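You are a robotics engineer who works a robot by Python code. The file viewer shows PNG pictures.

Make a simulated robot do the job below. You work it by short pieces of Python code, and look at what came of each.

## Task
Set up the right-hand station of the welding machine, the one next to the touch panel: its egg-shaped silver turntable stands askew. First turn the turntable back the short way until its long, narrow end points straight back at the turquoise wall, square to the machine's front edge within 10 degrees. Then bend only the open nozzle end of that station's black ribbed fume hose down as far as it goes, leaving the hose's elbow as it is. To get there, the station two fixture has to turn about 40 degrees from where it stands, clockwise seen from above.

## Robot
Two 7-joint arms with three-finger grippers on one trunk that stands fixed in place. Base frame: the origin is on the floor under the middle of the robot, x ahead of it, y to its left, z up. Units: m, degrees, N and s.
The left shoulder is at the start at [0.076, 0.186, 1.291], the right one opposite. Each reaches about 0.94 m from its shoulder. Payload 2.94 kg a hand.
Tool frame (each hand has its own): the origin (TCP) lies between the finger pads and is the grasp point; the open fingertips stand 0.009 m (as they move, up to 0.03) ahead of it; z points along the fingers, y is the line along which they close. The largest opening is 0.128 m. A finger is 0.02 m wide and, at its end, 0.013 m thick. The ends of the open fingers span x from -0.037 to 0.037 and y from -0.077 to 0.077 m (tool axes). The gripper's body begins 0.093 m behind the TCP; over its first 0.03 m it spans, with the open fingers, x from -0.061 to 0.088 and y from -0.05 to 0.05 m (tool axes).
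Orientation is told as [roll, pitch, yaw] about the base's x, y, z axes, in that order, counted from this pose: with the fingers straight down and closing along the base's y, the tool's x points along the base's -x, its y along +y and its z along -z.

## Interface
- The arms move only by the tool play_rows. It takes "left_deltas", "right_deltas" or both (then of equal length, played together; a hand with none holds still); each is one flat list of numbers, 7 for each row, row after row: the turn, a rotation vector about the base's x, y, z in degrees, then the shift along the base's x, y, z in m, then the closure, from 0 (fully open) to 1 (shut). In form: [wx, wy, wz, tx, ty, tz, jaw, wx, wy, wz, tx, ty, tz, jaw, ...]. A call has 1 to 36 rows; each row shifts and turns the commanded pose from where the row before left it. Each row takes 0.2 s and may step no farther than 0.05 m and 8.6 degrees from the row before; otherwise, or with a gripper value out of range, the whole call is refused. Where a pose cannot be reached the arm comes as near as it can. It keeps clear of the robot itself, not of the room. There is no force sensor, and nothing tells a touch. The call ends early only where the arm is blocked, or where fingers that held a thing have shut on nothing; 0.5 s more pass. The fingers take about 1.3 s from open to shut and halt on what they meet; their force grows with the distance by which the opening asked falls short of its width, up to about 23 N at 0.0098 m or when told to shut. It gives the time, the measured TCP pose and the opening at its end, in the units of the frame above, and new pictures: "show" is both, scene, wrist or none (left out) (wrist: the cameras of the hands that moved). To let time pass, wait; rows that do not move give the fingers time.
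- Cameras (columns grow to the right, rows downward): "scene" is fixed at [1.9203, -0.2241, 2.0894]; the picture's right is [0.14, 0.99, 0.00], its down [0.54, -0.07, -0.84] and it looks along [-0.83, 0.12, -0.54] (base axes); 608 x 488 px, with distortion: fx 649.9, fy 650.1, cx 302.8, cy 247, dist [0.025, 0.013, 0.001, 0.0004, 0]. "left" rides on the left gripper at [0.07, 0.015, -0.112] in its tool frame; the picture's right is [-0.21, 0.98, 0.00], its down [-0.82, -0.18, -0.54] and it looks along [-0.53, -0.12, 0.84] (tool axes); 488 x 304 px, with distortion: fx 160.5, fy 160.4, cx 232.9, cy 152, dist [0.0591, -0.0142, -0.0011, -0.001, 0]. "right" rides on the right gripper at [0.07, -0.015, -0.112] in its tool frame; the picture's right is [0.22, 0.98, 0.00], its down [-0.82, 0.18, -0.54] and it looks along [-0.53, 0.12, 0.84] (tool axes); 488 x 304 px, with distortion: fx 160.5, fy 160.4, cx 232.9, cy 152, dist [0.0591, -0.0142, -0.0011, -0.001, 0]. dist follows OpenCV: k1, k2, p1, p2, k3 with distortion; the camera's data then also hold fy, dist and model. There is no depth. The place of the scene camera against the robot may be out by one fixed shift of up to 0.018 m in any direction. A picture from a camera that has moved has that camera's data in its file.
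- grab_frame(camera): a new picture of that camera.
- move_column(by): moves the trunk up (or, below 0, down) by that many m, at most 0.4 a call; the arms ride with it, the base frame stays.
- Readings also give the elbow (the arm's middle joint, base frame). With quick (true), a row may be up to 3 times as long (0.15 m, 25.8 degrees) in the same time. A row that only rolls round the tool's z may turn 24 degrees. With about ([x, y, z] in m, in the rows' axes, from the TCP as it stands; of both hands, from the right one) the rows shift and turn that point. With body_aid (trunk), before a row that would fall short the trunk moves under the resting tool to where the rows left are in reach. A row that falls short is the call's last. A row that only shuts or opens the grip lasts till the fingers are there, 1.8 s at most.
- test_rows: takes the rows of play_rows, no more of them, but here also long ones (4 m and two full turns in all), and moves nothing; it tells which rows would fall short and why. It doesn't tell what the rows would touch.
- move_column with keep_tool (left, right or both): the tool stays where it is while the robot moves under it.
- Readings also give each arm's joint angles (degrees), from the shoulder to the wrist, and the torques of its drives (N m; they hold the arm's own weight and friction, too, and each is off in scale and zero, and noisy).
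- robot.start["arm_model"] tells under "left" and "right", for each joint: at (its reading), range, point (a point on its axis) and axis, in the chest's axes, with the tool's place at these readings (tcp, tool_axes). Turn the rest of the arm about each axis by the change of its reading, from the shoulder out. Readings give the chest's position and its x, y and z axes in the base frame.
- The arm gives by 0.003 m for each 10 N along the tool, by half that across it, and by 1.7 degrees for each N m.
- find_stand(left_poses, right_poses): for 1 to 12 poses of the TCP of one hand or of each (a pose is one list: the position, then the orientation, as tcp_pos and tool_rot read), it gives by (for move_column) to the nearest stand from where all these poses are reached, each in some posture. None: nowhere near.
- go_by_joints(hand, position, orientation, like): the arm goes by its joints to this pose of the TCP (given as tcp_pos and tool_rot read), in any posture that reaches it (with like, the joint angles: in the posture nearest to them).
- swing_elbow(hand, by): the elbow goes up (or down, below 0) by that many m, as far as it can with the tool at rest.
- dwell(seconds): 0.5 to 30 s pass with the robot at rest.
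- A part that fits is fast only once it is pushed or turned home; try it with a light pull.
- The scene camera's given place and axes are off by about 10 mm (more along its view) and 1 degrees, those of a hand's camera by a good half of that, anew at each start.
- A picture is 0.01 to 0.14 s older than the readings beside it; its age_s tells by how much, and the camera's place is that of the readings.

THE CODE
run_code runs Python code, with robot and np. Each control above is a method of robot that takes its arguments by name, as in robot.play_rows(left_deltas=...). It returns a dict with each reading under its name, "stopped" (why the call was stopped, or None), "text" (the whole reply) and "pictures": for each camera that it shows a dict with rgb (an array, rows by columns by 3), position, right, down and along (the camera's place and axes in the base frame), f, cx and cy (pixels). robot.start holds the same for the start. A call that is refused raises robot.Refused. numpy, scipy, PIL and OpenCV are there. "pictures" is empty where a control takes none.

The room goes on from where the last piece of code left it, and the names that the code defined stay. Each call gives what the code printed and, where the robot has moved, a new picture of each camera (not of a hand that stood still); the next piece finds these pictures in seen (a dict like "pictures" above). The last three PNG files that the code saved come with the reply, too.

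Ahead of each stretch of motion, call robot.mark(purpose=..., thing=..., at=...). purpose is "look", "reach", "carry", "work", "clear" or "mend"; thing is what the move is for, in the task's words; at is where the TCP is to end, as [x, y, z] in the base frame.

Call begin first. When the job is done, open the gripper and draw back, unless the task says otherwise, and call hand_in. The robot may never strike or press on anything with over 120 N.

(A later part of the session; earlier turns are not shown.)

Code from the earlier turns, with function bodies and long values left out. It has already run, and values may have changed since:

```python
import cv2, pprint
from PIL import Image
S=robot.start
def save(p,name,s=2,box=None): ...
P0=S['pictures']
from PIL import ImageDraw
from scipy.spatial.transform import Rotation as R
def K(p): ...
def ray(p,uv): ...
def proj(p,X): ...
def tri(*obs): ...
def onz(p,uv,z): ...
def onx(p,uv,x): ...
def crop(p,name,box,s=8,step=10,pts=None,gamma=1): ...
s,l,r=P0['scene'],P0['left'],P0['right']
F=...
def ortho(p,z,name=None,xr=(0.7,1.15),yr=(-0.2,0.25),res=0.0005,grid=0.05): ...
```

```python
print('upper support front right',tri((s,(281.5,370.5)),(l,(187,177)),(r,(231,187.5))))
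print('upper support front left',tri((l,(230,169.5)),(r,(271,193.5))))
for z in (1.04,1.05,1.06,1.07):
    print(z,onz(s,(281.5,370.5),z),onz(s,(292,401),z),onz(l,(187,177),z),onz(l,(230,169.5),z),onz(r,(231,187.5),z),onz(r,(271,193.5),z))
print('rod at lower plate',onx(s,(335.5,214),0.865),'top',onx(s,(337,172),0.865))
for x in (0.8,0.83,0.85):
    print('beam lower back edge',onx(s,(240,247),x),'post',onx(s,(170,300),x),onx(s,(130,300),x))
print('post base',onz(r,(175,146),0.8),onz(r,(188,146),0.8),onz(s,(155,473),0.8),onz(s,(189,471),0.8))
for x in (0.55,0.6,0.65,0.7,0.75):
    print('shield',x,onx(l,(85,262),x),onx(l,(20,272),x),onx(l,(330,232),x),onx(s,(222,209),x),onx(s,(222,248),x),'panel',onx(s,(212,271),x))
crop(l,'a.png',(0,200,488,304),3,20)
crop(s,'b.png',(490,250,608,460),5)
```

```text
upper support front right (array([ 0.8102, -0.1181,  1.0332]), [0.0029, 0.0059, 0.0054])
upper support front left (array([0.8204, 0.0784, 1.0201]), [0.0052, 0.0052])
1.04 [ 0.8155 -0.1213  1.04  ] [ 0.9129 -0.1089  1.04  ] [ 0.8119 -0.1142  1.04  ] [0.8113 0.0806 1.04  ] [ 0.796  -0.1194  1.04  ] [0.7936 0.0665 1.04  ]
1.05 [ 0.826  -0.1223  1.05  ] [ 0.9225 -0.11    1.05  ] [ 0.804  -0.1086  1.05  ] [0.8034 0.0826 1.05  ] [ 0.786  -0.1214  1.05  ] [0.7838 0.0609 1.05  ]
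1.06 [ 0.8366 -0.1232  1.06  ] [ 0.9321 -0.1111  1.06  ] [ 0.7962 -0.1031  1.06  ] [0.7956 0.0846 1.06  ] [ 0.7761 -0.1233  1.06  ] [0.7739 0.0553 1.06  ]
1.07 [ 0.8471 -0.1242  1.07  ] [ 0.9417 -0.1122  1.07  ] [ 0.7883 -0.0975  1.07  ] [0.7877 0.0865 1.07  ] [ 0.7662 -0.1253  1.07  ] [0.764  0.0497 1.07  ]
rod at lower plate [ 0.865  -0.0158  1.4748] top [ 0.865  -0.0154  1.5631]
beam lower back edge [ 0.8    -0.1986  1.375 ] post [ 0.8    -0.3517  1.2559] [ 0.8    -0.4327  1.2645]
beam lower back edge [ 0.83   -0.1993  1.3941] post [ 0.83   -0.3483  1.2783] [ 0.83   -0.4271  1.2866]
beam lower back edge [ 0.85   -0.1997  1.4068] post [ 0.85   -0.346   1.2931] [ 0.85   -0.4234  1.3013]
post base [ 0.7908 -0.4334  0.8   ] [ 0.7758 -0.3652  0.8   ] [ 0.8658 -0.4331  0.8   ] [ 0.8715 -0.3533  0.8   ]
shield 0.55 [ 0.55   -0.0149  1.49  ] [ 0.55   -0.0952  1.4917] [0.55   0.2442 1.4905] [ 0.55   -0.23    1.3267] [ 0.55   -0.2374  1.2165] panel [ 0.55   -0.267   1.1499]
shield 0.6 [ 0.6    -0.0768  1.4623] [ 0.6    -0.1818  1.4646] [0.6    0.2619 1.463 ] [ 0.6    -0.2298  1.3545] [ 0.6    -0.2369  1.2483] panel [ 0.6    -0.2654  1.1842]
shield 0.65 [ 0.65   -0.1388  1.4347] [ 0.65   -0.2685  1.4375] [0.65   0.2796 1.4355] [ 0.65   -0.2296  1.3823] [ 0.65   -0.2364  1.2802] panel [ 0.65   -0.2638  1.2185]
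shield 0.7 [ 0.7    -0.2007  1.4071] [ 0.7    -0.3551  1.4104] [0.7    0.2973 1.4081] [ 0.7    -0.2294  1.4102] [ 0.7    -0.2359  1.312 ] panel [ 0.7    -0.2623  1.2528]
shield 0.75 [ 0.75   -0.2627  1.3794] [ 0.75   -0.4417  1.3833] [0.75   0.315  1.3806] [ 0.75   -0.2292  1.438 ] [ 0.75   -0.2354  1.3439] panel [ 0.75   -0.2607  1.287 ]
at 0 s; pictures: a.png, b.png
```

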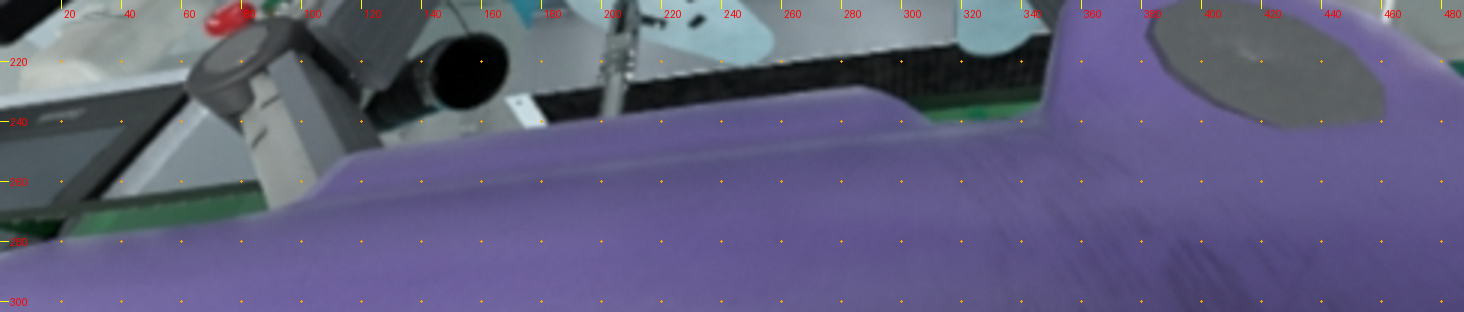

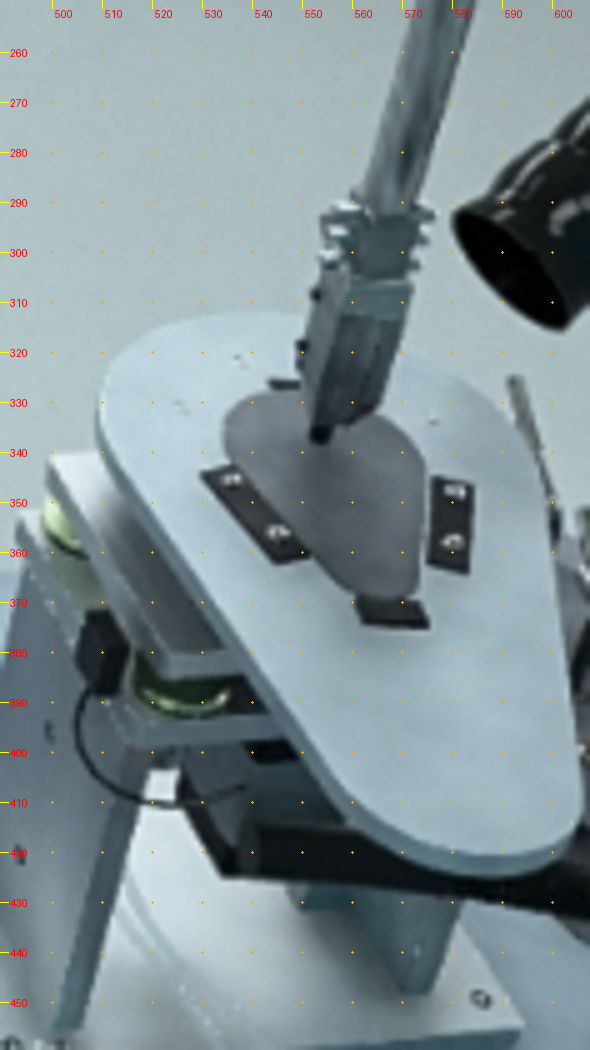

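```python
from scipy.spatial.transform import Slerp
from scipy.optimize import least_squares
R0=np.diag([-1.,1,-1])
def rpy2M(rpy): return R.from_euler('xyz',rpy,degrees=True).as_matrix()@R0
def M2rpy(M): return R.from_matrix(M@R0.T).as_euler('xyz',degrees=True)
def hand(yaw,pitch=0,roll=0):
    # fingers along yaw, pitched down by pitch; roll 0: tool y up
    B=np.array([[0,0,1.],[1,0,0],[0,1,0]])
    return (R.from_euler('z',yaw,degrees=True)*R.from_euler('y',pitch,degrees=True)*R.from_euler('x',roll,degrees=True)).as_matrix()@B
AM=S['arm_model']
def fk(side,q,st):
    m=AM[side];Rm=np.eye(3);t=np.zeros(3);pts=[]
    for i in range(7):
        p=np.array(m['point'][i]);pts.append(Rm@p+t)
        a=np.array(m['axis'][i]);a/=np.linalg.norm(a)
        Ri=R.from_rotvec(a*np.radians(q[i]-m['at'][i])).as_matrix()
        t=t+Rm@(p-Ri@p);Rm=Rm@Ri
    C=np.array(st['chest axes']).T;c=np.array(st['chest position'])
    return C@(Rm@np.array(m['tcp'])+t)+c, C@Rm@np.array(m['tool_axes']).T, np.array([C@p+c for p in pts])
print(fk('left',S['left_joint angles'],S))
def ik(side,p,M,q0,st,w=1e-4):
    rg=np.array(AM[side]['range']);q0=np.clip(q0,rg[:,0]+.01,rg[:,1]-.01)
    def f(q):
        a,b,_=fk(side,q,st);return np.r_[a-p,0.3*R.from_matrix(b@M.T).as_rotvec(),w*np.radians(q-q0)]
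    o=least_squares(f,q0,bounds=(rg[:,0],rg[:,1]));return o.x,np.linalg.norm(o.fun[:6])
def rows_from(poses,p0,M0):
    out=[]
    for p,M,j in poses:
        out+=list(R.from_matrix(M@M0.T).as_rotvec(degrees=True))+list(np.array(p)-p0)+[j];p0=np.array(p,float);M0=M
    return [float(x) for x in out]
def bez(P,t):
    P=[np.array(x,float) for x in P]
    while len(P)>1: P=[a*(1-t)+b*t for a,b in zip(P,P[1:])]
    return P[0]
def path(P,M0,M1,j0,j1,n):
    sl=Slerp([0,1],R.from_matrix([M0,M1]))
    return [(bez(P,t),sl(t).as_matrix(),j0+(j1-j0)*t) for t in np.arange(1,n+1)/n]
p0=np.array(S['left_tcp_pos']);M0=rpy2M(S['left_tool_rot'])
for roll in (0,180):
    M1=hand(0,0,roll);print(M2rpy(M1),R.from_matrix(M1@M0.T).magnitude()*57.3)
    ps=path([p0,(0.44,0.12,1.2),(0.5,0.0,1.11),(0.66,-0.019,1.108)],M0,M1,0,.5,18)
    q=np.array(S['left_joint angles'])
    for i,(p,M,j) in enumerate(ps):
        q,e=ik('left',p,M,q,S);pts=fk('left',q,S)[2]
        if i%2: print(p.round(3),q.round(0),round(e,4),pts[3].round(2),pts[5].round(2))
    print(robot.test_rows(left_deltas=rows_from(ps,p0,M0))['text'])
```

```text
(array([0.4572341 , 0.17299753, 1.46649135]), array([[-1.00000284e+00, -2.62291459e-04, -2.34841768e-03],
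       [-2.65492395e-04,  1.00000059e+00, -7.11708296e-04],
       [ 2.34785772e-03, -7.59537222e-04, -1.00000295e+00]]), array([[0.05496912, 0.126896  , 1.25551   ],
       [0.07550373, 0.18739229, 1.29078552],
       [0.12328034, 0.25392992, 1.36300428],
       [0.25147295, 0.38533088, 1.54244395],
       [0.3254332 , 0.33215574, 1.60741436],
       [0.45780066, 0.17320511, 1.70449177],
       [0.45767949, 0.17312646, 1.64948997]]))
[ 90.   0. -90.] 120.00883936713008
[0.454 0.152 1.385] [ 162.   74.  -99.  104.  -55.  104. -128.] 0.0 [0.25 0.4  1.53] [0.42 0.12 1.62]
[0.457 0.129 1.315] [ 160.   72. -100.  119.  -66.   95. -123.] 0.0 [0.27 0.39 1.53] [0.39 0.08 1.54]
[0.467 0.103 1.256] [ 157.   65. -102.  128.  -79.   90. -117.] 0.0 [0.29 0.36 1.53] [0.36 0.03 1.46]
[0.482 0.077 1.208] [ 153.   56. -106.  133.  -94.   88. -110.] 0.0 [0.33 0.3  1.53] [ 0.34 -0.    1.38]
[0.504 0.051 1.171] [ 150.   45. -111.  134. -108.   91. -105.] 0.0 [0.36 0.24 1.51] [ 0.33 -0.03  1.31]
[0.532 0.027 1.143] [ 147.   36. -117.  132. -122.   94. -103.] 0.0 [0.38 0.19 1.49] [ 0.33 -0.04  1.25]
[0.568 0.007 1.123] [ 144.   28. -125.  127. -134.   95. -104.] 0.0 [0.4  0.15 1.46] [ 0.35 -0.05  1.19]
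[ 0.61  -0.009  1.112] [ 142.   23. -133.  121. -146.   95. -107.] 0.0 [0.4  0.12 1.44] [ 0.38 -0.04  1.15]
[ 0.66  -0.019  1.108] [ 141.   18. -142.  114. -158.   92. -109.] 0.0 [0.41 0.1  1.42] [ 0.42 -0.02  1.11]
left hand would fall short: row 11, 12, 13, 14, 15, 16, 17, 18 (row 11: the arm would meet the robot's body; short by 0.024 m and 7.0 degrees; another posture of the arm reaches the last pose; with body_aid the robot looks for a place from which the rows are in reach)
[-9.00000000e+01  1.27222187e-14  9.00000000e+01] 120.00883936713011
[0.454 0.152 1.385] [ 162.   82.  -99.  105.  -50.   95. -115.] 0.0 [0.23 0.44 1.51] [0.42 0.18 1.62]
[0.457 0.129 1.315] [ 159.   88. -100.  122.  -60.   77. -101.] 0.0 [0.22 0.47 1.48] [0.39 0.18 1.54]
[0.467 0.103 1.256] [ 154.   91. -103.  135.  -77.   61.  -81.] 0.0 [0.22 0.48 1.46] [0.36 0.17 1.46]
[0.482 0.077 1.208] [ 146.   88. -104.  144. -106.   53.  -51.] 0.0 [0.24 0.47 1.45] [0.34 0.16 1.38]
[0.504 0.051 1.171] [ 170.   62. -147.  144. -154.   39.   10.] 0.012 [0.26 0.34 1.56] [0.34 0.13 1.32]
[0.532 0.027 1.143] [ 149.   58. -132.  144. -164.   64.   22.] 0.0067 [0.35 0.33 1.5 ] [0.34 0.09 1.25]
[0.568 0.007 1.123] [ 157.   26. -147.  137. -164.   77.   62.] 0.0123 [0.35 0.13 1.52] [0.34 0.05 1.2 ]
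[ 0.61  -0.009  1.112] [ 148.   21. -146.  127. -162.   87.   69.] 0.0 [0.38 0.11 1.47] [0.38 0.02 1.15]
[ 0.66  -0.019  1.108] [ 141.   18. -143.  114. -158.   92.   72.] 0.0 [0.41 0.1  1.42] [ 0.42 -0.02  1.11]
left hand would fall short: row 9, 10, 11, 12, 13, 16, 18 (row 9: joint 1, 4 at its end (1 is at the shoulder); short by 0.018 m and 5.0 degrees; another posture of the arm reaches the last pose; with body_aid the robot looks for a place from which the rows are in reach)
at 0 s; pictures: scene
```

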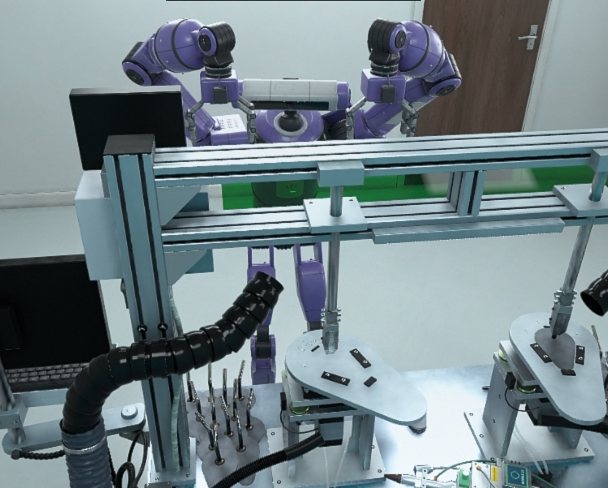

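```python
rng=np.random.default_rng(0);rg=np.array(AM['left']['range'])
qs0=np.array(S['left_joint angles'])
def fam(p,M,n=60,st=S):
    out=[]
    for i in range(n):
        q,e=ik('left',np.array(p),M,rng.uniform(rg[:,0],rg[:,1]),st)
        if e<1e-3: out.append(q)
    return out
Q=fam((0.66,-0.01,1.12),hand(0))
Q.sort(key=lambda q:(q[5]>0,fk('left',q,S)[2][3][2]))
for q in Q:
    tr=[fk('left',qs0+(q-qs0)*t,S) for t in np.linspace(0,1,11)]
    print(q.round(0),fk('left',q,S)[2][3].round(2),'dq',np.abs(q-qs0).max().round(0),tr[3][0].round(2),tr[6][0].round(2))
```

```text
[ 40.  -5. -18. 115. -41. -50. -61.] [0.19 0.13 0.92] dq 166.0 [ 0.48 -0.17  1.28] [ 0.43 -0.32  1.33]
[ 38. -13. -14. 115. -40. -45. -69.] [0.17 0.09 0.92] dq 160.0 [ 0.46 -0.18  1.27] [ 0.4  -0.33  1.35]
[ 37. -18. -10. 114. -39. -41. -76.] [0.15 0.06 0.93] dq 157.0 [ 0.44 -0.19  1.27] [ 0.37 -0.33  1.36]
[ 47.  11. -29. 115. -40. -62. -44.] [0.25 0.21 0.93] dq 178.0 [ 0.51 -0.14  1.29] [ 0.5  -0.29  1.31]
[ 36. -23.  -7. 114. -37. -38. -82.] [0.14 0.03 0.94] dq 153.0 [ 0.43 -0.19  1.27] [ 0.35 -0.34  1.38]
[ 51.  17. -34. 115. -39. -68. -37.] [0.27 0.24 0.95] dq 183.0 [ 0.52 -0.13  1.3 ] [ 0.52 -0.28  1.3 ]
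[ 64.  32. -51. 116. -32. -81. -19.] [0.34 0.31 1.03] dq 196.0 [ 0.55 -0.11  1.32] [ 0.59 -0.23  1.3 ]
[ 65.  33. -53. 116. -31. -82. -17.] [0.35 0.31 1.04] dq 197.0 [ 0.55 -0.1   1.32] [ 0.59 -0.23  1.3 ]
[ 70.  37. -58. 116. -29. -85. -12.] [0.36 0.32 1.07] dq 200.0 [ 0.56 -0.1   1.33] [ 0.6  -0.22  1.3 ]
[ 71.  37. -60. 116. -28. -85. -10.] [0.37 0.32 1.07] dq 201.0 [ 0.56 -0.1   1.33] [ 0.61 -0.22  1.3 ]
[ 80.  41. -70. 116. -23. -90.  -1.] [0.39 0.33 1.12] dq 205.0 [ 0.56 -0.09  1.34] [ 0.62 -0.2   1.3 ]
[ 81.  42. -71. 116. -23. -90.   0.] [0.4  0.33 1.13] dq 206.0 [ 0.57 -0.09  1.34] [ 0.63 -0.2   1.3 ]
[ 109.   43. -103.  117.   -7.  -98.   28.] [0.44 0.29 1.28] dq 213.0 [ 0.57 -0.08  1.36] [ 0.65 -0.18  1.29]
[ 117.   41. -113.  116.   -1.  -98.   37.] [0.44 0.26 1.32] dq 214.0 [ 0.56 -0.08  1.36] [ 0.65 -0.18  1.29]
[ 123.   38. -120.  116.    4.  -98.   44.] [0.44 0.23 1.35] dq 213.0 [ 0.56 -0.09  1.36] [ 0.65 -0.18  1.28]
[ 141.   21. -142.  115.   20.  -92.   70.] [0.41 0.12 1.43] dq 208.0 [ 0.54 -0.1   1.34] [ 0.63 -0.2   1.22]
[ 145.   16. -147.  115.   25.  -89.   77.] [0.39 0.08 1.44] dq 207.0 [ 0.53 -0.11  1.33] [ 0.62 -0.21  1.2 ]
[ 145.   16. -147.  115.   25.  -89.   77.] [0.39 0.08 1.44] dq 207.0 [ 0.53 -0.11  1.33] [ 0.62 -0.21  1.2 ]
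[ 145.   16. -147.  115.   25.  -89.   77.] [0.39 0.08 1.44] dq 207.0 [ 0.53 -0.11  1.33] [ 0.62 -0.21  1.2 ]
[ 40.  -6. -18. 115. 139.  50. 118.] [0.19 0.12 0.92] dq 248.0 [ 0.3  -0.07  1.41] [ 0.44 -0.07  1.51]
[ 36. -20.  -9. 114. 142.  40. 101.] [0.15 0.05 0.93] dq 231.0 [ 0.28 -0.1   1.42] [ 0.44 -0.09  1.52]
[ 46.   9. -28. 115. 139.  62. 135.] [0.24 0.2  0.93] dq 264.0 [ 0.31 -0.04  1.41] [ 0.44 -0.04  1.5 ]
[ 36. -21.  -9. 114. 142.  39. 101.] [0.15 0.04 0.93] dq 230.0 [ 0.28 -0.1   1.42] [ 0.44 -0.09  1.52]
[ 36. -23.  -7. 114. 143.  38.  98.] [0.14 0.03 0.94] dq 227.0 [ 0.28 -0.1   1.42] [ 0.44 -0.09  1.52]
[ 36. -23.  -7. 114. 143.  38.  97.] [0.14 0.03 0.94] dq 227.0 [ 0.28 -0.1   1.42] [ 0.44 -0.09  1.53]
[ 48.  13. -31. 115. 140.  64. 138.] [0.25 0.22 0.94] dq 268.0 [ 0.32 -0.04  1.41] [ 0.44 -0.03  1.5 ]
[ 61.  29. -47. 116. 146.  78. 157.] [0.33 0.29 1.01] dq 287.0 [ 0.32 -0.    1.42] [ 0.44 -0.    1.5 ]
[ 64.  32. -51. 116. 148.  80. 161.] [0.34 0.3  1.03] dq 291.0 [0.32 0.01 1.43] [0.44 0.   1.51]
[ 69.  36. -57. 116. 151.  84. 168.] [0.36 0.32 1.06] dq 297.0 [0.32 0.01 1.43] [0.44 0.01 1.51]
[ 137.   27. -136.  116. -164.   95. -117.] [0.42 0.15 1.42] dq 117.0 [0.58 0.2  1.35] [0.67 0.16 1.28]
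[ 137.   27. -136.  116. -164.   95. -117.] [0.42 0.15 1.42] dq 117.0 [0.58 0.2  1.35] [0.67 0.16 1.28]
[ 137.   27. -136.  116. -164.   95. -117.] [0.42 0.15 1.42] dq 117.0 [0.58 0.2  1.35] [0.67 0.16 1.28]
[ 145.   16. -147.  115. -155.   89. -103.] [0.39 0.08 1.44] dq 109.0 [0.57 0.18 1.35] [0.66 0.14 1.28]
at 0 s; pictures: none, as the robot has not moved
```

```python
def show(qa,qb,st=S,n=10):
    for t in np.linspace(0,1,n+1):
        q=qa+(qb-qa)*t;p,M,pts=fk('left',q,st);print(q.round(0),'tcp',p.round(2),'z',M[:,2].round(2),'wr',pts[5].round(2),'el',pts[3].round(2))
pT=np.array([0.66,0.0,1.112]);MT=hand(-5)
qT,e=ik('left',pT,MT,np.array([75,40,-64,116,-26,-85,-6.]),S);print(qT.round(0),e)
N=24;ts=np.linspace(0,1,N+1)
ref=np.array([bez([p0,(0.44,0.15,1.25),(0.5,0.03,1.12),pT],t) for t in ts])
def jp(x): return np.array([bez([qs0,x[:7],x[7:],qT],t) for t in ts])
def cost(x):
    Qp=jp(x);F=[fk('left',q,S) for q in Qp]
    P=np.array([f[0] for f in F])
    rot=np.array([R.from_matrix(b[1]@a[1].T).as_rotvec() for a,b in zip(F,F[1:])])
    return np.r_[3*(P-ref).ravel(),np.radians(np.diff(Qp,axis=0)).ravel(),2*rot.ravel(),0.05*np.maximum(0,Qp[:,3]-130)]
x0=np.r_[qs0+(qT-qs0)/3,qs0+(qT-qs0)*2/3]
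o=least_squares(cost,x0,max_nfev=30);Qp=jp(o.x)
prev=M0
for q in Qp:
    p,M,pts=fk('left',q,S);print(q.round(0),'tcp',p.round(2),'z',M[:,2].round(2),'wr',pts[5].round(2),'el',pts[3].round(2),round(R.from_matrix(M@prev.T).magnitude()*57.3,1));prev=M
ps=[(fk('left',q,S)[0],fk('left',q,S)[1],0.55*(i+1)/N) for i,q in enumerate(Qp[1:])]
print(robot.test_rows(left_deltas=rows_from(ps,p0,M0))['text'])
```

```text
[ 73.  44. -64. 118. -26. -80.  -4.] 7.24685290771035e-09
[ 164.   72.  -99.   84.  -47.  115. -130.] tcp [0.46 0.17 1.47] z [-0. -0. -1.] wr [0.46 0.17 1.7 ] el [0.25 0.39 1.54] 0.1
[ 160.   76.  -97.   87.  -44.  111. -122.] tcp [0.46 0.17 1.44] z [-0.05 -0.11 -0.99] wr [0.47 0.2  1.68] el [0.25 0.41 1.52] 9.4
[ 156.   79.  -95.   90.  -41.  107. -115.] tcp [0.46 0.17 1.42] z [-0.08 -0.21 -0.97] wr [0.48 0.22 1.65] el [0.25 0.43 1.5 ] 9.5
[ 151.   83.  -93.   93.  -39.  102. -108.] tcp [0.46 0.17 1.39] z [-0.11 -0.31 -0.94] wr [0.49 0.24 1.62] el [0.25 0.45 1.48] 9.6
[ 146.   86.  -91.   97.  -36.   96. -102.] tcp [0.46 0.16 1.37] z [-0.13 -0.41 -0.9 ] wr [0.49 0.26 1.58] el [0.25 0.46 1.46] 9.7
[141.  88. -89. 100. -34.  90. -95.] tcp [0.46 0.15 1.34] z [-0.14 -0.49 -0.86] wr [0.49 0.27 1.55] el [0.24 0.47 1.44] 9.8
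[136.  91. -88. 104. -33.  83. -89.] tcp [0.46 0.14 1.32] z [-0.13 -0.57 -0.81] wr [0.49 0.28 1.51] el [0.24 0.49 1.43] 9.8
[131.  93. -86. 107. -31.  76. -83.] tcp [0.46 0.13 1.3 ] z [-0.12 -0.65 -0.75] wr [0.49 0.29 1.48] el [0.23 0.49 1.41] 9.8
[126.  94. -85. 111. -30.  69. -77.] tcp [0.47 0.12 1.28] z [-0.09 -0.71 -0.7 ] wr [0.49 0.29 1.45] el [0.23 0.5  1.4 ] 9.8
[120.  95. -84. 114. -29.  61. -72.] tcp [0.47 0.11 1.26] z [-0.05 -0.77 -0.64] wr [0.48 0.29 1.41] el [0.23 0.51 1.39] 9.8
[115.  96. -82. 117. -28.  53. -67.] tcp [0.48 0.1  1.24] z [ 0.   -0.81 -0.59] wr [0.48 0.29 1.38] el [0.22 0.51 1.38] 9.8
[110.  96. -81. 120. -28.  44. -62.] tcp [0.49 0.08 1.22] z [ 0.07 -0.85 -0.53] wr [0.47 0.29 1.35] el [0.22 0.51 1.37] 9.7
[105.  96. -80. 123. -27.  36. -57.] tcp [0.5  0.07 1.21] z [ 0.13 -0.87 -0.47] wr [0.46 0.28 1.32] el [0.23 0.52 1.36] 9.6
[100.  95. -78. 125. -27.  27. -52.] tcp [0.5  0.06 1.19] z [ 0.21 -0.88 -0.42] wr [0.45 0.27 1.29] el [0.23 0.52 1.35] 9.6
[ 96.  93. -77. 127. -27.  17. -47.] tcp [0.52 0.05 1.18] z [ 0.29 -0.88 -0.36] wr [0.45 0.26 1.26] el [0.24 0.52 1.34] 9.6
[ 92.  91. -76. 128. -26.   8. -42.] tcp [0.53 0.04 1.17] z [ 0.38 -0.87 -0.31] wr [0.44 0.25 1.24] el [0.24 0.52 1.32] 9.7
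[ 88.  89. -75. 130. -26.  -2. -38.] tcp [0.54 0.04 1.16] z [ 0.47 -0.85 -0.25] wr [0.43 0.24 1.22] el [0.26 0.51 1.31] 9.8
[ 84.  85. -74. 130. -26. -11. -33.] tcp [0.56 0.03 1.15] z [ 0.56 -0.81 -0.19] wr [0.43 0.22 1.2 ] el [0.27 0.51 1.29] 10.0
[ 81.  81. -72. 131. -26. -21. -29.] tcp [0.57 0.03 1.14] z [ 0.65 -0.75 -0.13] wr [0.42 0.21 1.18] el [0.28 0.5  1.26] 10.2
[ 78.  77. -71. 130. -26. -31. -25.] tcp [0.59 0.03 1.14] z [ 0.73 -0.68 -0.08] wr [0.42 0.19 1.16] el [0.29 0.49 1.24] 10.5
[ 76.  72. -70. 129. -26. -41. -21.] tcp [0.61 0.02 1.13] z [ 0.81 -0.58 -0.04] wr [0.42 0.16 1.14] el [0.31 0.48 1.21] 10.9
[ 75.  66. -69. 128. -26. -51. -17.] tcp [0.63 0.02 1.13] z [ 0.88 -0.48  0.  ] wr [0.42 0.14 1.13] el [0.32 0.46 1.18] 11.2
[ 73.  59. -67. 125. -26. -61. -12.] tcp [0.64 0.02 1.12] z [ 0.94 -0.35  0.02] wr [0.42 0.1  1.12] el [0.34 0.43 1.15] 11.5
[ 73.  52. -66. 122. -26. -71.  -8.] tcp [0.65 0.01 1.12] z [ 0.97 -0.22  0.02] wr [0.42 0.07 1.11] el [0.35 0.4  1.13] 11.7
[ 73.  44. -64. 118. -26. -80.  -4.] tcp [ 0.66 -0.    1.11] z [ 1.   -0.09  0.  ] wr [0.42 0.02 1.11] el [0.37 0.35 1.1 ] 11.8
left hand would fall short: row 12, 13, 14, 15, 16, 17, 18, 19, 20, 21, 22, 23, 24 (row 12: the arm would meet the robot's body; short by 0.011 m and 5.0 degrees; another posture of the arm reaches the last pose; with body_aid the robot looks for a place from which the rows are in reach)
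at 0 s; pictures: scene
```

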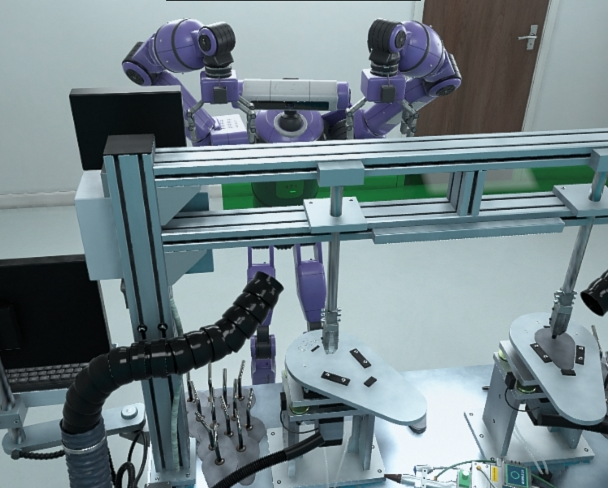

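```python
def resample(ps,p0,M0,j0,dmax=0.04,amax=8.0):
    P=np.array([p0]+[x[0] for x in ps]);Ms=R.from_matrix([M0]+[x[1] for x in ps]);J=np.array([j0]+[x[2] for x in ps])
    d=np.maximum(np.linalg.norm(np.diff(P,axis=0),axis=1)/dmax,np.degrees((Ms[1:]*Ms[:-1].inv()).magnitude())/amax)+1e-6
    c=np.r_[0,np.cumsum(d)];n=int(np.ceil(c[-1]));sl=Slerp(c,Ms)
    return [(np.array([np.interp(t,c,P[:,k]) for k in range(3)]),sl(min(t,c[-1])).as_matrix(),float(np.interp(t,c,J))) for t in np.linspace(0,c[-1],n+1)[1:]]
def T(ps,p=None,M=None): 
    return robot.test_rows(left_deltas=rows_from(ps,p0 if p is None else p,M0 if M is None else M))['text']
rs=resample(ps,p0,M0,0);print(len(rs),T(rs))
for yaw,pit,end in [(-20,0,(0.68,0.02,1.11)),(-35,0,(0.68,0.05,1.11)),(-50,0,(0.62,0.05,1.13)),(-50,20,(0.6,0.1,1.1)),(-35,30,(0.62,0.15,1.1)),(-70,0,(0.58,0.05,1.13))]:
    pp=path([p0,(0.45,0.17,1.25),(0.52,0.14,1.12),end],M0,hand(yaw,pit),0,.5,20)
    q=qs0
    for p,M,j in pp: q,e=ik('left',p,M,q,S)
    print(yaw,pit,q.round(0),fk('left',q,S)[2][3].round(2),T(pp))
```

```text
31 left hand would fall short: row 15, 16, 17, 18, 19, 20, 21, 22, 23, 24, 25, 26, 27, 28, 29, 30, 31 (row 15: the arm would meet the robot's body; short by 0.018 m and 8.0 degrees; another posture of the arm reaches the last pose; with body_aid the robot looks for a place from which the rows are in reach)
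-20 0 [ 145.   20. -147.  116. -164.   84. -105.] [0.39 0.11 1.45] left hand would fall short: row 11, 12, 13, 14, 18, 19, 20 (row 11: joint 1, 4 at its end (1 is at the shoulder); short by 0.022 m and 6.0 degrees; another posture of the arm reaches the last pose; with body_aid the robot looks for a place from which the rows are in reach)
-35 0 [ 111.   74.  -93.  117. -164.   31. -172.] [0.34 0.44 1.34] left hand would fall short: row 9, 10, 11, 12, 13, 14, 15, 16 (row 9: joint 1, 4 at its end (1 is at the shoulder); short by 0.004 m and 1.0 degrees; another posture of the arm reaches the last pose; with body_aid the robot looks for a place from which the rows are in reach)
-50 0 [ 111.   83.  -93.  122. -164.   13. -172.] [0.3  0.48 1.36] left hand would fall short: row 9, 10, 11, 12, 13, 14, 15, 16, 17, 18, 19, 20 (row 9: joint 1, 4 at its end (1 is at the shoulder); short by 0.019 m and 7.0 degrees; another posture of the arm reaches the last pose; with body_aid the robot looks for a place from which the rows are in reach)
-50 20 [ 137.   82. -128.  122. -164.    7. -172.] [0.28 0.46 1.42] left hand would fall short: row 11, 12, 13, 14, 17, 18, 19, 20 (row 11: joint 1, 4 at its end (1 is at the shoulder); short by 0.011 m and 4.0 degrees; another posture of the arm reaches the last pose; with body_aid the robot looks for a place from which the rows are in reach)
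-35 30 [ 141.   83. -135.  124. -164.   17. -172.] [0.27 0.46 1.43] left hand would fall short: row 15, 16, 17, 18, 19, 20 (row 15: the arm would meet the robot's body; short by 0.016 m and 6.0 degrees; another posture of the arm reaches the last pose; with body_aid the robot looks for a place from which the rows are in reach)
-70 0 [ 110.   85.  -94.  115. -164.  -17. -172.] [0.29 0.49 1.35] left hand would fall short: row 8, 9, 10, 11, 12, 13, 14, 15, 16, 17, 18, 19, 20 (row 8: joint 1, 4 at its end (1 is at the shoulder); short by 0.006 m and 2.0 degrees; another posture of the arm reaches the last pose; with body_aid the robot looks for a place from which the rows are in reach)
at 0 s; pictures: scene
```

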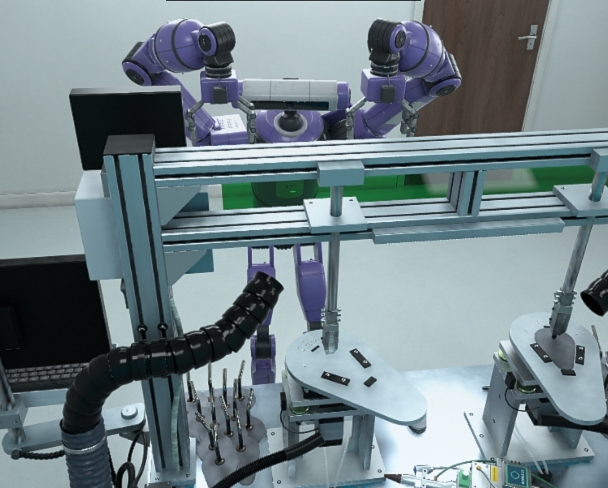

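```python
HP=np.array([[x,y,z] for x,z,yy in [(-.037,.01,.077),(.037,.01,.077),(-.061,-.093,.06),(.095,-.093,.06),(-.061,-.16,.06),(.095,-.14,.06),(-.05,-.29,.05),(.05,-.29,.05)] for y in (-yy,yy)])
def hp(p,M): return p+HP@M.T
res=[]
for yaw in (-10,-20,-30,-40,-50):
  for pos in [(0.66,0.02,1.11),(0.62,0.05,1.11),(0.62,0.12,1.11),(0.58,0.1,1.11),(0.62,0.2,1.08)]:
    for seed in ([73,44,-64,118,-26,-70,-4],[95,75,-85,125,-20,-40,-10],[50,30,-40,120,-50,-50,-30]):
        q,e=ik('left',np.array(pos),hand(yaw),np.array(seed,float),S)
        if e>1e-3: continue
        F=[fk('left',qs0+(q-qs0)*t,S) for t in np.linspace(0,1,21)]
        H=np.vstack([hp(f[0],f[1]) for f in F]);P=np.array([f[0] for f in F])
        u=(P[-1]-P[0]);u/=np.linalg.norm(u);dev=np.linalg.norm(np.cross(P-P[0],u),axis=1).max()
        print(yaw,pos,q.round(0),'xhi %.2f xmax %.2f ymin %.2f dev %.2f'%(H[H[:,2]>1.42,0].max(),H[:,0].max(),H[:,1].min(),dev),F[-1][2][3].round(2))
```

```text
[0.24 0.37 0.98]
-10 (0.62, 0.12, 1.11) [ 62.  68. -60. 132. -27. -67.   5.] xhi 0.63 xmax 0.70 ymin -0.13 dev 0.23 [0.28 0.48 1.15]
-10 (0.62, 0.12, 1.11) [ 77.  72. -78. 132. -28. -72.  16.] xhi 0.63 xmax 0.71 ymin -0.12 dev 0.21 [0.31 0.47 1.21]
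-10 (0.62, 0.12, 1.11) [ 39.  48. -29. 131. -22. -54. -25.] xhi 0.62 xmax 0.68 ymin -0.18 dev 0.30 [0.21 0.43 1.01]
-10 (0.58, 0.1, 1.11) [ 61.  65. -62. 138. -30. -74.   2.] xhi 0.63 xmax 0.67 ymin -0.14 dev 0.23 [0.28 0.47 1.14]
-10 (0.58, 0.1, 1.11) [ 75.  69. -79. 138. -30. -80.  12.] xhi 0.63 xmax 0.68 ymin -0.13 dev 0.22 [0.31 0.47 1.19]
-10 (0.58, 0.1, 1.11) [ 36.  45. -31. 137. -26. -59. -27.] xhi 0.62 xmax 0.64 ymin -0.19 dev 0.30 [0.2  0.42 1.  ]
-10 (0.62, 0.2, 1.08) [ 55.  79. -61. 129. -37. -58.  20.] xhi 0.64 xmax 0.72 ymin -0.06 dev 0.21 [0.23 0.52 1.19]
-10 (0.62, 0.2, 1.08) [ 72.  82. -81. 129. -38. -64.  29.] xhi 0.64 xmax 0.73 ymin -0.05 dev 0.20 [0.26 0.51 1.24]
-10 (0.62, 0.2, 1.08) [ 28.  56. -21. 127. -25. -41. -15.] xhi 0.64 xmax 0.69 ymin -0.13 dev 0.29 [0.15 0.48 1.04]
-20 (0.66, 0.02, 1.11) [ 70.  56. -62. 121. -25. -57.   1.] xhi 0.63 xmax 0.72 ymin -0.17 dev 0.20 [0.33 0.42 1.13]
-20 (0.66, 0.02, 1.11) [ 80.  60. -76. 121. -26. -62.  12.] xhi 0.64 xmax 0.72 ymin -0.16 dev 0.18 [0.36 0.42 1.18]
-20 (0.66, 0.02, 1.11) [ 52.  44. -39. 120. -20. -49. -23.] xhi 0.63 xmax 0.71 ymin -0.20 dev 0.25 [0.28 0.39 1.03]
-20 (0.62, 0.05, 1.11) [ 65.  63. -62. 129. -27. -59.   3.] xhi 0.63 xmax 0.69 ymin -0.15 dev 0.20 [0.31 0.46 1.14]
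-20 (0.62, 0.05, 1.11) [ 78.  66. -77. 129. -29. -64.  14.] xhi 0.63 xmax 0.70 ymin -0.14 dev 0.18 [0.33 0.45 1.19]
-20 (0.62, 0.05, 1.11) [ 46.  48. -37. 128. -20. -50. -23.] xhi 0.62 xmax 0.67 ymin -0.18 dev 0.25 [0.25 0.42 1.03]
-20 (0.62, 0.12, 1.11) [ 60.  74. -59. 130. -31. -51.  12.] xhi 0.63 xmax 0.69 ymin -0.09 dev 0.19 [0.26 0.5  1.18]
-20 (0.62, 0.12, 1.11) [ 76.  78. -78. 130. -34. -57.  23.] xhi 0.63 xmax 0.70 ymin -0.08 dev 0.17 [0.28 0.5  1.23]
-20 (0.62, 0.12, 1.11) [ 39.  58. -29. 129. -18. -41. -17.] xhi 0.63 xmax 0.68 ymin -0.14 dev 0.25 [0.21 0.48 1.06]
-20 (0.58, 0.1, 1.11) [ 60.  73. -61. 137. -32. -58.   9.] xhi 0.63 xmax 0.66 ymin -0.11 dev 0.19 [0.26 0.5  1.17]
-20 (0.58, 0.1, 1.11) [ 75.  76. -80. 137. -34. -64.  19.] xhi 0.63 xmax 0.67 ymin -0.10 dev 0.17 [0.29 0.49 1.22]
-20 (0.58, 0.1, 1.11) [ 36.  56. -31. 136. -20. -47. -20.] xhi 0.62 xmax 0.64 ymin -0.15 dev 0.25 [0.19 0.47 1.04]
-20 (0.62, 0.2, 1.08) [ 54.  84. -60. 126. -46. -44.  32.] xhi 0.64 xmax 0.72 ymin -0.02 dev 0.17 [0.21 0.53 1.21]
-20 (0.62, 0.2, 1.08) [ 72.  87. -83. 126. -49. -51.  40.] xhi 0.65 xmax 0.73 ymin -0.01 dev 0.16 [0.24 0.52 1.26]
-20 (0.62, 0.2, 1.08) [ 26.  63. -20. 124. -24. -27.  -8.] xhi 0.64 xmax 0.69 ymin -0.10 dev 0.25 [0.15 0.51 1.07]
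-30 (0.66, 0.02, 1.11) [ 68.  61. -61. 119. -27. -41.   6.] xhi 0.63 xmax 0.71 ymin -0.14 dev 0.17 [0.32 0.45 1.15]
-30 (0.66, 0.02, 1.11) [ 79.  65. -74. 120. -31. -46.  18.] xhi 0.64 xmax 0.72 ymin -0.13 dev 0.14 [0.34 0.44 1.19]
-30 (0.66, 0.02, 1.11) [ 54.  51. -40. 119. -14. -35. -20.] xhi 0.64 xmax 0.71 ymin -0.17 dev 0.22 [0.28 0.42 1.06]
-30 (0.62, 0.05, 1.11) [ 64.  68. -60. 127. -30. -43.   9.] xhi 0.63 xmax 0.68 ymin -0.12 dev 0.16 [0.29 0.48 1.16]
-30 (0.62, 0.05, 1.11) [ 76.  71. -75. 127. -35. -48.  20.] xhi 0.63 xmax 0.69 ymin -0.11 dev 0.14 [0.31 0.47 1.21]
-30 (0.62, 0.05, 1.11) [ 47.  57. -37. 126. -16. -36. -17.] xhi 0.63 xmax 0.67 ymin -0.15 dev 0.21 [0.25 0.46 1.07]
-30 (0.62, 0.12, 1.11) [ 56.  78. -54. 126. -38. -35.  21.] xhi 0.64 xmax 0.69 ymin -0.06 dev 0.15 [0.24 0.52 1.19]
-30 (0.62, 0.12, 1.11) [ 74.  82. -76. 127. -45. -42.  34.] xhi 0.64 xmax 0.71 ymin -0.05 dev 0.13 [0.26 0.51 1.24]
-30 (0.62, 0.12, 1.11) [ 39.  66. -30. 126. -18. -26.  -9.] xhi 0.64 xmax 0.68 ymin -0.10 dev 0.21 [0.2 0.5 1.1]
-30 (0.58, 0.1, 1.11) [ 57.  78. -59. 134. -37. -42.  18.] xhi 0.62 xmax 0.66 ymin -0.07 dev 0.15 [0.24 0.52 1.19]
-30 (0.58, 0.1, 1.11) [ 74.  82. -79. 134. -43. -48.  28.] xhi 0.63 xmax 0.68 ymin -0.06 dev 0.13 [0.26 0.51 1.24]
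-30 (0.58, 0.1, 1.11) [ 36.  64. -30. 133. -19. -32. -12.] xhi 0.63 xmax 0.64 ymin -0.12 dev 0.21 [0.19 0.5  1.09]
-30 (0.62, 0.2, 1.08) [ 56.  87. -63. 121. -65. -34.  52.] xhi 0.65 xmax 0.73 ymin 0.02 dev 0.13 [0.21 0.54 1.24]
-30 (0.62, 0.2, 1.08) [ 75.  89. -86. 121. -66. -41.  57.] xhi 0.65 xmax 0.74 ymin 0.03 dev 0.13 [0.23 0.53 1.27]
-30 (0.62, 0.2, 1.08) [ 25.  66. -17. 119. -25. -11.  -5.] xhi 0.65 xmax 0.68 ymin -0.07 dev 0.22 [0.14 0.52 1.09]
-40 (0.66, 0.02, 1.11) [ 65.  63. -55. 115. -30. -24.   9.] xhi 0.64 xmax 0.71 ymin -0.12 dev 0.14 [0.3  0.46 1.14]
-40 (0.66, 0.02, 1.11) [ 72.  66. -65. 116. -38. -28.  22.] xhi 0.64 xmax 0.71 ymin -0.11 dev 0.12 [0.32 0.46 1.18]
-40 (0.66, 0.02, 1.11) [ 57.  58. -44. 115. -15. -21. -12.] xhi 0.65 xmax 0.70 ymin -0.13 dev 0.18 [0.29 0.45 1.1 ]
-40 (0.62, 0.05, 1.11) [ 58.  70. -52. 123. -34. -25.  13.] xhi 0.63 xmax 0.68 ymin -0.09 dev 0.13 [0.27 0.49 1.15]
-40 (0.62, 0.05, 1.11) [ 70.  74. -68. 123. -44. -31.  29.] xhi 0.64 xmax 0.69 ymin -0.08 dev 0.10 [0.29 0.49 1.2 ]
-40 (0.62, 0.05, 1.11) [ 49.  63. -39. 122. -17. -21. -10.] xhi 0.64 xmax 0.67 ymin -0.11 dev 0.17 [0.25 0.48 1.1 ]
-40 (0.62, 0.12, 1.11) [ 41.  71. -32. 121. -31. -11.   8.] xhi 0.64 xmax 0.68 ymin -0.06 dev 0.16 [0.2  0.51 1.13]
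-40 (0.62, 0.12, 1.11) [ 75.  85. -77. 122. -65. -30.  55.] xhi 0.65 xmax 0.73 ymin -0.01 dev 0.09 [0.25 0.52 1.26]
-40 (0.62, 0.12, 1.11) [ 39.  69. -29. 120. -21. -10.  -3.] xhi 0.64 xmax 0.67 ymin -0.08 dev 0.18 [0.2  0.51 1.12]
-40 (0.58, 0.1, 1.11) [ 44.  76. -41. 128. -42. -21.  20.] xhi 0.63 xmax 0.65 ymin -0.06 dev 0.13 [0.21 0.53 1.16]
-40 (0.58, 0.1, 1.11) [ 73.  85. -77. 129. -58. -35.  45.] xhi 0.64 xmax 0.69 ymin -0.03 dev 0.09 [0.25 0.52 1.25]
-40 (0.58, 0.1, 1.11) [ 36.  69. -29. 128. -21. -16.  -5.] xhi 0.64 xmax 0.64 ymin -0.09 dev 0.17 [0.19 0.52 1.12]
-40 (0.62, 0.2, 1.08) [ 72.  90. -83. 115. -91. -34.  81.] xhi 0.66 xmax 0.77 ymin 0.06 dev 0.12 [0.22 0.53 1.27]
-40 (0.62, 0.2, 1.08) [  86.   90. -100.  115.  -89.  -39.   81.] xhi 0.66 xmax 0.78 ymin 0.06 dev 0.12 [0.24 0.52 1.3 ]
-40 (0.62, 0.2, 1.08) [ 26.  67. -15. 113. -23.   6.  -4.] xhi 0.66 xmax 0.68 ymin -0.06 dev 0.20 [0.14 0.52 1.1 ]
-50 (0.66, 0.02, 1.11) [ 60.  62. -46. 109. -25.  -5.   2.] xhi 0.65 xmax 0.70 ymin -0.10 dev 0.14 [0.29 0.46 1.12]
-50 (0.66, 0.02, 1.11) [ 59.  61. -46. 109. -21.  -5.  -2.] xhi 0.65 xmax 0.70 ymin -0.10 dev 0.14 [0.29 0.46 1.12]
-50 (0.66, 0.02, 1.11) [ 59.  61. -45. 109. -20.  -5.  -3.] xhi 0.65 xmax 0.70 ymin -0.10 dev 0.14 [0.29 0.46 1.12]
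-50 (0.62, 0.05, 1.11) [ 51.  66. -40. 117. -25.  -5.   2.] xhi 0.65 xmax 0.67 ymin -0.08 dev 0.14 [0.25 0.49 1.12]
-50 (0.62, 0.05, 1.11) [ 51.  66. -39. 117. -21.  -4.  -2.] xhi 0.65 xmax 0.67 ymin -0.09 dev 0.14 [0.25 0.49 1.12]
-50 (0.62, 0.05, 1.11) [ 51.  66. -39. 117. -21.  -4.  -3.] xhi 0.65 xmax 0.67 ymin -0.09 dev 0.14 [0.25 0.49 1.12]
-50 (0.62, 0.12, 1.11) [ 85.  86. -89. 115. -95. -30.  87.] xhi 0.66 xmax 0.77 ymin 0.04 dev 0.10 [0.26 0.51 1.28]
-50 (0.62, 0.12, 1.11) [  96.   85. -103.  115.  -93.  -35.   86.] xhi 0.66 xmax 0.78 ymin 0.04 dev 0.11 [0.28 0.5  1.31]
-50 (0.62, 0.12, 1.11) [ 40.  69. -27. 114. -22.   7.  -1.] xhi 0.65 xmax 0.68 ymin -0.06 dev 0.15 [0.2  0.51 1.12]
-50 (0.58, 0.1, 1.11) [ 73.  87. -76. 123. -86. -26.  73.] xhi 0.65 xmax 0.73 ymin 0.01 dev 0.09 [0.24 0.52 1.26]
-50 (0.58, 0.1, 1.11) [ 87.  87. -94. 123. -85. -32.  74.] xhi 0.65 xmax 0.74 ymin 0.01 dev 0.10 [0.26 0.51 1.29]
-50 (0.58, 0.1, 1.11) [ 36.  70. -27. 122. -22.   1.  -2.] xhi 0.64 xmax 0.64 ymin -0.07 dev 0.15 [0.19 0.52 1.12]
-50 (0.62, 0.2, 1.08) [ 30.  70. -18. 106. -12.  21. -12.] xhi 0.67 xmax 0.69 ymin -0.04 dev 0.17 [0.16 0.52 1.12]
-50 (0.62, 0.2, 1.08) [ 103.   87. -120.  107. -106.  -47.  101.] xhi 0.69 xmax 0.81 ymin 0.07 dev 0.16 [0.27 0.5  1.32]
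-50 (0.62, 0.2, 1.08) [ 29.  67. -16. 105. -21.  21.  -5.] xhi 0.67 xmax 0.69 ymin -0.04 dev 0.17 [0.16 0.52 1.1 ]
at 0 s; pictures: none, as the robot has not moved
```

```python
q=qs0
for i,(p,M,j) in enumerate(rs):
    q,e=ik('left',p,M,q,S)
    if i%2==0: print(i+1,q.round(0),fk('left',q,S)[2][3].round(2),M2rpy(M).round(0))
def wpath(W,Ms,tk,n=60):
    # wrist centre on a Bezier curve, orientation by spline
    from scipy.spatial.transform import RotationSpline
    sp=RotationSpline(tk,R.from_matrix(Ms));out=[]
    for t in np.arange(1,n+1)/n:
        M=sp(t).as_matrix();out.append((bez(W,t)+0.238*M[:,2],M,0.55*t))
    return out
w0=p0-0.238*M0[:,2];wT=pT-0.238*MT[:,2]
for ymid in (0.3,0.42,0.52):
  for mid in [(-80,35,0),(-55,35,0),(-35,35,0)]:
    pp=resample(wpath([w0,(0.42,ymid,1.55),(0.42,ymid,1.15),wT],[M0,hand(*mid),MT],[0,.5,1]),p0,M0,0,0.048,8.4)
    print(ymid,mid,len(pp),T(pp)[-230:])
```

```text
1 [ 162.   75.  -99.   86.  -44.  111. -124.] [0.25 0.4  1.53] [-5.  3.  5.]
3 [ 158.   80. -101.   92.  -38.  103. -114.] [0.25 0.43 1.5 ] [-13.  10.  16.]
5 [ 154.   86. -102.   97.  -34.   93. -104.] [0.24 0.46 1.48] [-18.  19.  27.]
7 [ 149.   90. -103.  103.  -30.   83.  -95.] [0.23 0.48 1.45] [-21.  28.  38.]
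9 [ 144.   93. -104.  108.  -28.   72.  -86.] [0.22 0.49 1.43] [-20.  38.  50.]
11 [ 139.   95. -105.  113.  -25.   60.  -78.] [0.22 0.5  1.42] [-16.  48.  65.]
13 [ 133.   96. -106.  118.  -22.   46.  -71.] [0.22 0.5  1.4 ] [-6. 56. 85.]
15 [ 128.   95. -107.  123.  -16.   32.  -67.] [0.23 0.51 1.39] [ 10.  62. 111.]
17 [ 120.   93. -104.  126.   -5.   18.  -69.] [0.24 0.51 1.38] [ 32.  64. 142.]
19 [ 96.  91. -83. 129.   7.   4. -73.] [0.25 0.51 1.33] [ 54.  61. 173.]
21 [ 73.  83. -60. 130.   4. -10. -66.] [0.26 0.51 1.25] [  71.   54. -162.]
23 [ 61.  73. -48. 130.  -2. -23. -58.] [0.27 0.5  1.18] [  81.   45. -142.]
25 [ 55.  62. -42. 128.  -8. -34. -51.] [0.27 0.47 1.11] [  87.   35. -128.]
27 [ 51.  50. -39. 126. -15. -45. -46.] [0.27 0.42 1.05] [  91.   24. -116.]
29 [ 50.  37. -37. 122. -24. -55. -40.] [0.27 0.36 1.  ] [  91.   12. -105.]
31 [ 50.  24. -35. 117. -33. -64. -34.] [0.27 0.28 0.96] [ 90.   0. -95.]
0.3 (-80, 35, 0) 32 5, 16, 17, 18, 19, 20, 21 (row 6: the arm would meet the robot's body; short by 0.005 m and 3.0 degrees; another posture of the arm reaches the last pose; with body_aid the robot looks for a place from which the rows are in reach)
0.3 (-55, 35, 0) 26 12, 13, 14, 15, 16, 17, 18 (row 6: the arm would meet the robot's body; short by 0.01 m and 6.0 degrees; another posture of the arm reaches the last pose; with body_aid the robot looks for a place from which the rows are in reach)
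0.3 (-35, 35, 0) 23 0, 11, 12, 13, 14, 15, 16 (row 6: the arm would meet the robot's body; short by 0.009 m and 4.0 degrees; another posture of the arm reaches the last pose; with body_aid the robot looks for a place from which the rows are in reach)
0.42 (-80, 35, 0) 32 5, 16, 17, 18, 19, 20, 21 (row 6: the arm would meet the robot's body; short by 0.011 m and 8.0 degrees; another posture of the arm reaches the last pose; with body_aid the robot looks for a place from which the rows are in reach)
0.42 (-55, 35, 0) 27 2, 13, 14, 15, 16, 17, 18 (row 6: the arm would meet the robot's body; short by 0.015 m and 8.0 degrees; another posture of the arm reaches the last pose; with body_aid the robot looks for a place from which the rows are in reach)
0.42 (-35, 35, 0) 23 0, 11, 12, 13, 14, 15, 16 (row 5: the arm would meet the robot's body; short by 0.007 m and 3.0 degrees; another posture of the arm reaches the last pose; with body_aid the robot looks for a place from which the rows are in reach)
0.52 (-80, 35, 0) 32 5, 16, 17, 18, 19, 20, 21 (row 5: the arm would meet the robot's body; short by 0.005 m and 3.0 degrees; another posture of the arm reaches the last pose; with body_aid the robot looks for a place from which the rows are in reach)
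0.52 (-55, 35, 0) 27 2, 13, 14, 15, 16, 17, 18 (row 5: the arm would meet the robot's body; short by 0.012 m and 5.0 degrees; another posture of the arm reaches the last pose; with body_aid the robot looks for a place from which the rows are in reach)
0.52 (-35, 35, 0) 24 0, 11, 12, 13, 14, 15, 16 (row 5: the arm would meet the robot's body; short by 0.022 m and 7.0 degrees; another posture of the arm reaches the last pose; with body_aid the robot looks for a place from which the rows are in reach)
at 0 s; pictures: scene
```

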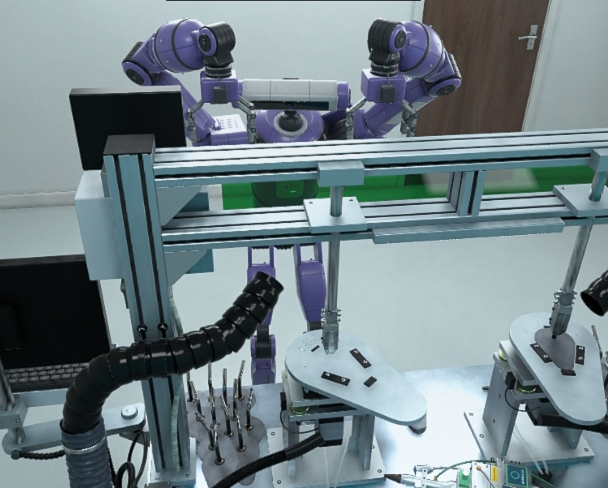

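```python
for ymid,mid,k in [(0.3,(-80,35,0),6),(0.3,(-35,35,0),6),(0.52,(-80,35,0),5),(0.42,(-35,35,0),5)]:
    pp=resample(wpath([w0,(0.42,ymid,1.55),(0.42,ymid,1.15),wT],[M0,hand(*mid),MT],[0,.5,1]),p0,M0,0,0.048,8.4)
    print(T(pp)[:150]);q=qs0
    for i,(p,M,j) in enumerate(pp):
        q,e=ik('left',p,M,q,S)
        if i+1 in(k-1,k) or (ymid==0.3 and i%2): print(i+1,q.round(0),p.round(2),fk('left',q,S)[2][5].round(2),round(e,3))
```

```text
left hand would fall short: row 6, 7, 8, 9, 10, 11, 12, 13, 14, 15, 16, 17, 18, 19, 20, 21 (row 6: the arm would meet the robot's body; short by 0.005
2 [ 162.   75.  -96.   89.  -54.  109. -145.] [0.48 0.18 1.45] [0.45 0.19 1.68] 0.0
4 [ 159.   79.  -94.   94.  -59.  102. -160.] [0.51 0.19 1.43] [0.45 0.2  1.66] 0.0
5 [ 157.   81.  -93.   96.  -61.   98. -167.] [0.52 0.18 1.42] [0.45 0.21 1.65] 0.0
6 [ 148.   82.  -82.   98.  -64.   97. -172.] [0.52 0.18 1.41] [0.44 0.21 1.64] 0.0
8 [ 108.   68.  -23.  104.  -83.  115. -172.] [0.54 0.17 1.4 ] [0.43 0.21 1.61] 0.023
10 [ 101.   62.  -14.  114.  -86.  115. -172.] [0.54 0.15 1.39] [0.39 0.19 1.58] 0.071
12 [  99.   57.   -9.  123.  -87.  115. -172.] [0.53 0.13 1.37] [0.35 0.18 1.55] 0.118
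14 [  98.   52.   -6.  133.  -86.  115. -172.] [0.52 0.11 1.35] [0.3  0.16 1.53] 0.161
16 [  98.   47.   -4.  143.  -84.  115. -172.] [0.51 0.09 1.33] [0.25 0.15 1.49] 0.2
18 [ 104.   43.   -5.  144.  -78.  115. -172.] [0.49 0.08 1.3 ] [0.23 0.14 1.5 ] 0.24
20 [ 110.   37.   -6.  144.  -72.  115. -172.] [0.47 0.07 1.26] [0.2  0.12 1.51] 0.289
22 [ 170.   72. -147.  130. -164.  -15. -172.] [0.47 0.04 1.19] [0.42 0.17 1.36] 0.091
24 [ 158.   70. -137.  133. -164.   10. -172.] [0.52 0.01 1.14] [0.41 0.14 1.32] 0.1
26 [ 140.   69. -121.  131. -164.   31. -172.] [0.57 0.   1.12] [0.42 0.12 1.28] 0.094
28 [ 125.   66. -107.  129. -164.   49. -172.] [0.62 0.   1.11] [0.43 0.09 1.25] 0.089
30 [ 114.   60.  -95.  125. -164.   67. -172.] [0.65 0.01 1.11] [0.44 0.06 1.23] 0.092
32 [ 143.   20. -147.  117. -164.   91. -105.] [0.66 0.   1.11] [0.42 0.01 1.11] 0.006
left hand would fall short: row 6, 7, 8, 9, 10, 11, 12, 13, 14, 15, 16 (row 6: the arm would meet the robot's body; short by 0.009 m and 4.0 degrees; 
2 [ 162.   76.  -97.   90.  -56.  111. -146.] [0.48 0.2  1.44] [0.45 0.19 1.68] 0.0
4 [ 148.   81.  -81.   96.  -68.  109. -158.] [0.51 0.22 1.42] [0.45 0.21 1.65] 0.0
5 [ 146.   83.  -80.   99.  -71.  105. -166.] [0.52 0.23 1.4 ] [0.44 0.22 1.63] 0.0
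6 [ 135.   84.  -67.  102.  -76.  105. -172.] [0.53 0.23 1.39] [0.44 0.22 1.61] 0.0
8 [ 107.   76.  -32.  112.  -90.  113. -172.] [0.55 0.23 1.37] [0.41 0.2  1.57] 0.046
10 [ 170.   87. -121.  126.  -93.   66. -172.] [0.57 0.21 1.34] [0.39 0.18 1.49] 0.087
12 [ 170.   86. -132.  132. -112.   50. -172.] [0.58 0.2  1.32] [0.39 0.18 1.42] 0.098
14 [ 170.   83. -145.  131. -133.   31. -172.] [0.58 0.17 1.28] [0.41 0.21 1.37] 0.086
16 [ 166.   83. -147.  131. -152.   21. -172.] [0.58 0.14 1.24] [0.42 0.22 1.33] 0.053
18 [ 150.   81. -136.  131. -164.   26. -172.] [0.6  0.1  1.16] [0.43 0.21 1.29] 0.026
20 [ 120.   73. -104.  130. -164.   53. -172.] [0.63 0.07 1.12] [0.43 0.14 1.24] 0.06
22 [ 145.   25. -147.  122. -164.   85. -109.] [0.66 0.04 1.11] [0.41 0.03 1.14] 0.042
left hand would fall short: row 5, 6, 7, 8, 9, 10, 11, 12, 13, 14, 15, 16, 17, 18, 19, 20, 21 (row 5: the arm would meet the robot's body; short by 0.
4 [ 159.   84.  -95.   93.  -61.  104. -166.] [0.51 0.24 1.43] [0.45 0.25 1.66] 0.0
5 [ 146.   87.  -79.   94.  -65.  105. -172.] [0.52 0.25 1.42] [0.45 0.27 1.65] 0.0
left hand would fall short: row 5, 6, 7, 8, 9, 10, 11, 12, 13, 14, 15, 16 (row 5: the arm would meet the robot's body; short by 0.007 m and 3.0 degree
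4 [ 159.   85.  -97.   96.  -66.  105. -166.] [0.51 0.26 1.42] [0.45 0.25 1.64] 0.0
5 [ 143.   87.  -77.   99.  -73.  107. -172.] [0.52 0.27 1.4 ] [0.44 0.26 1.63] 0.0
at 0 s; pictures: scene
```

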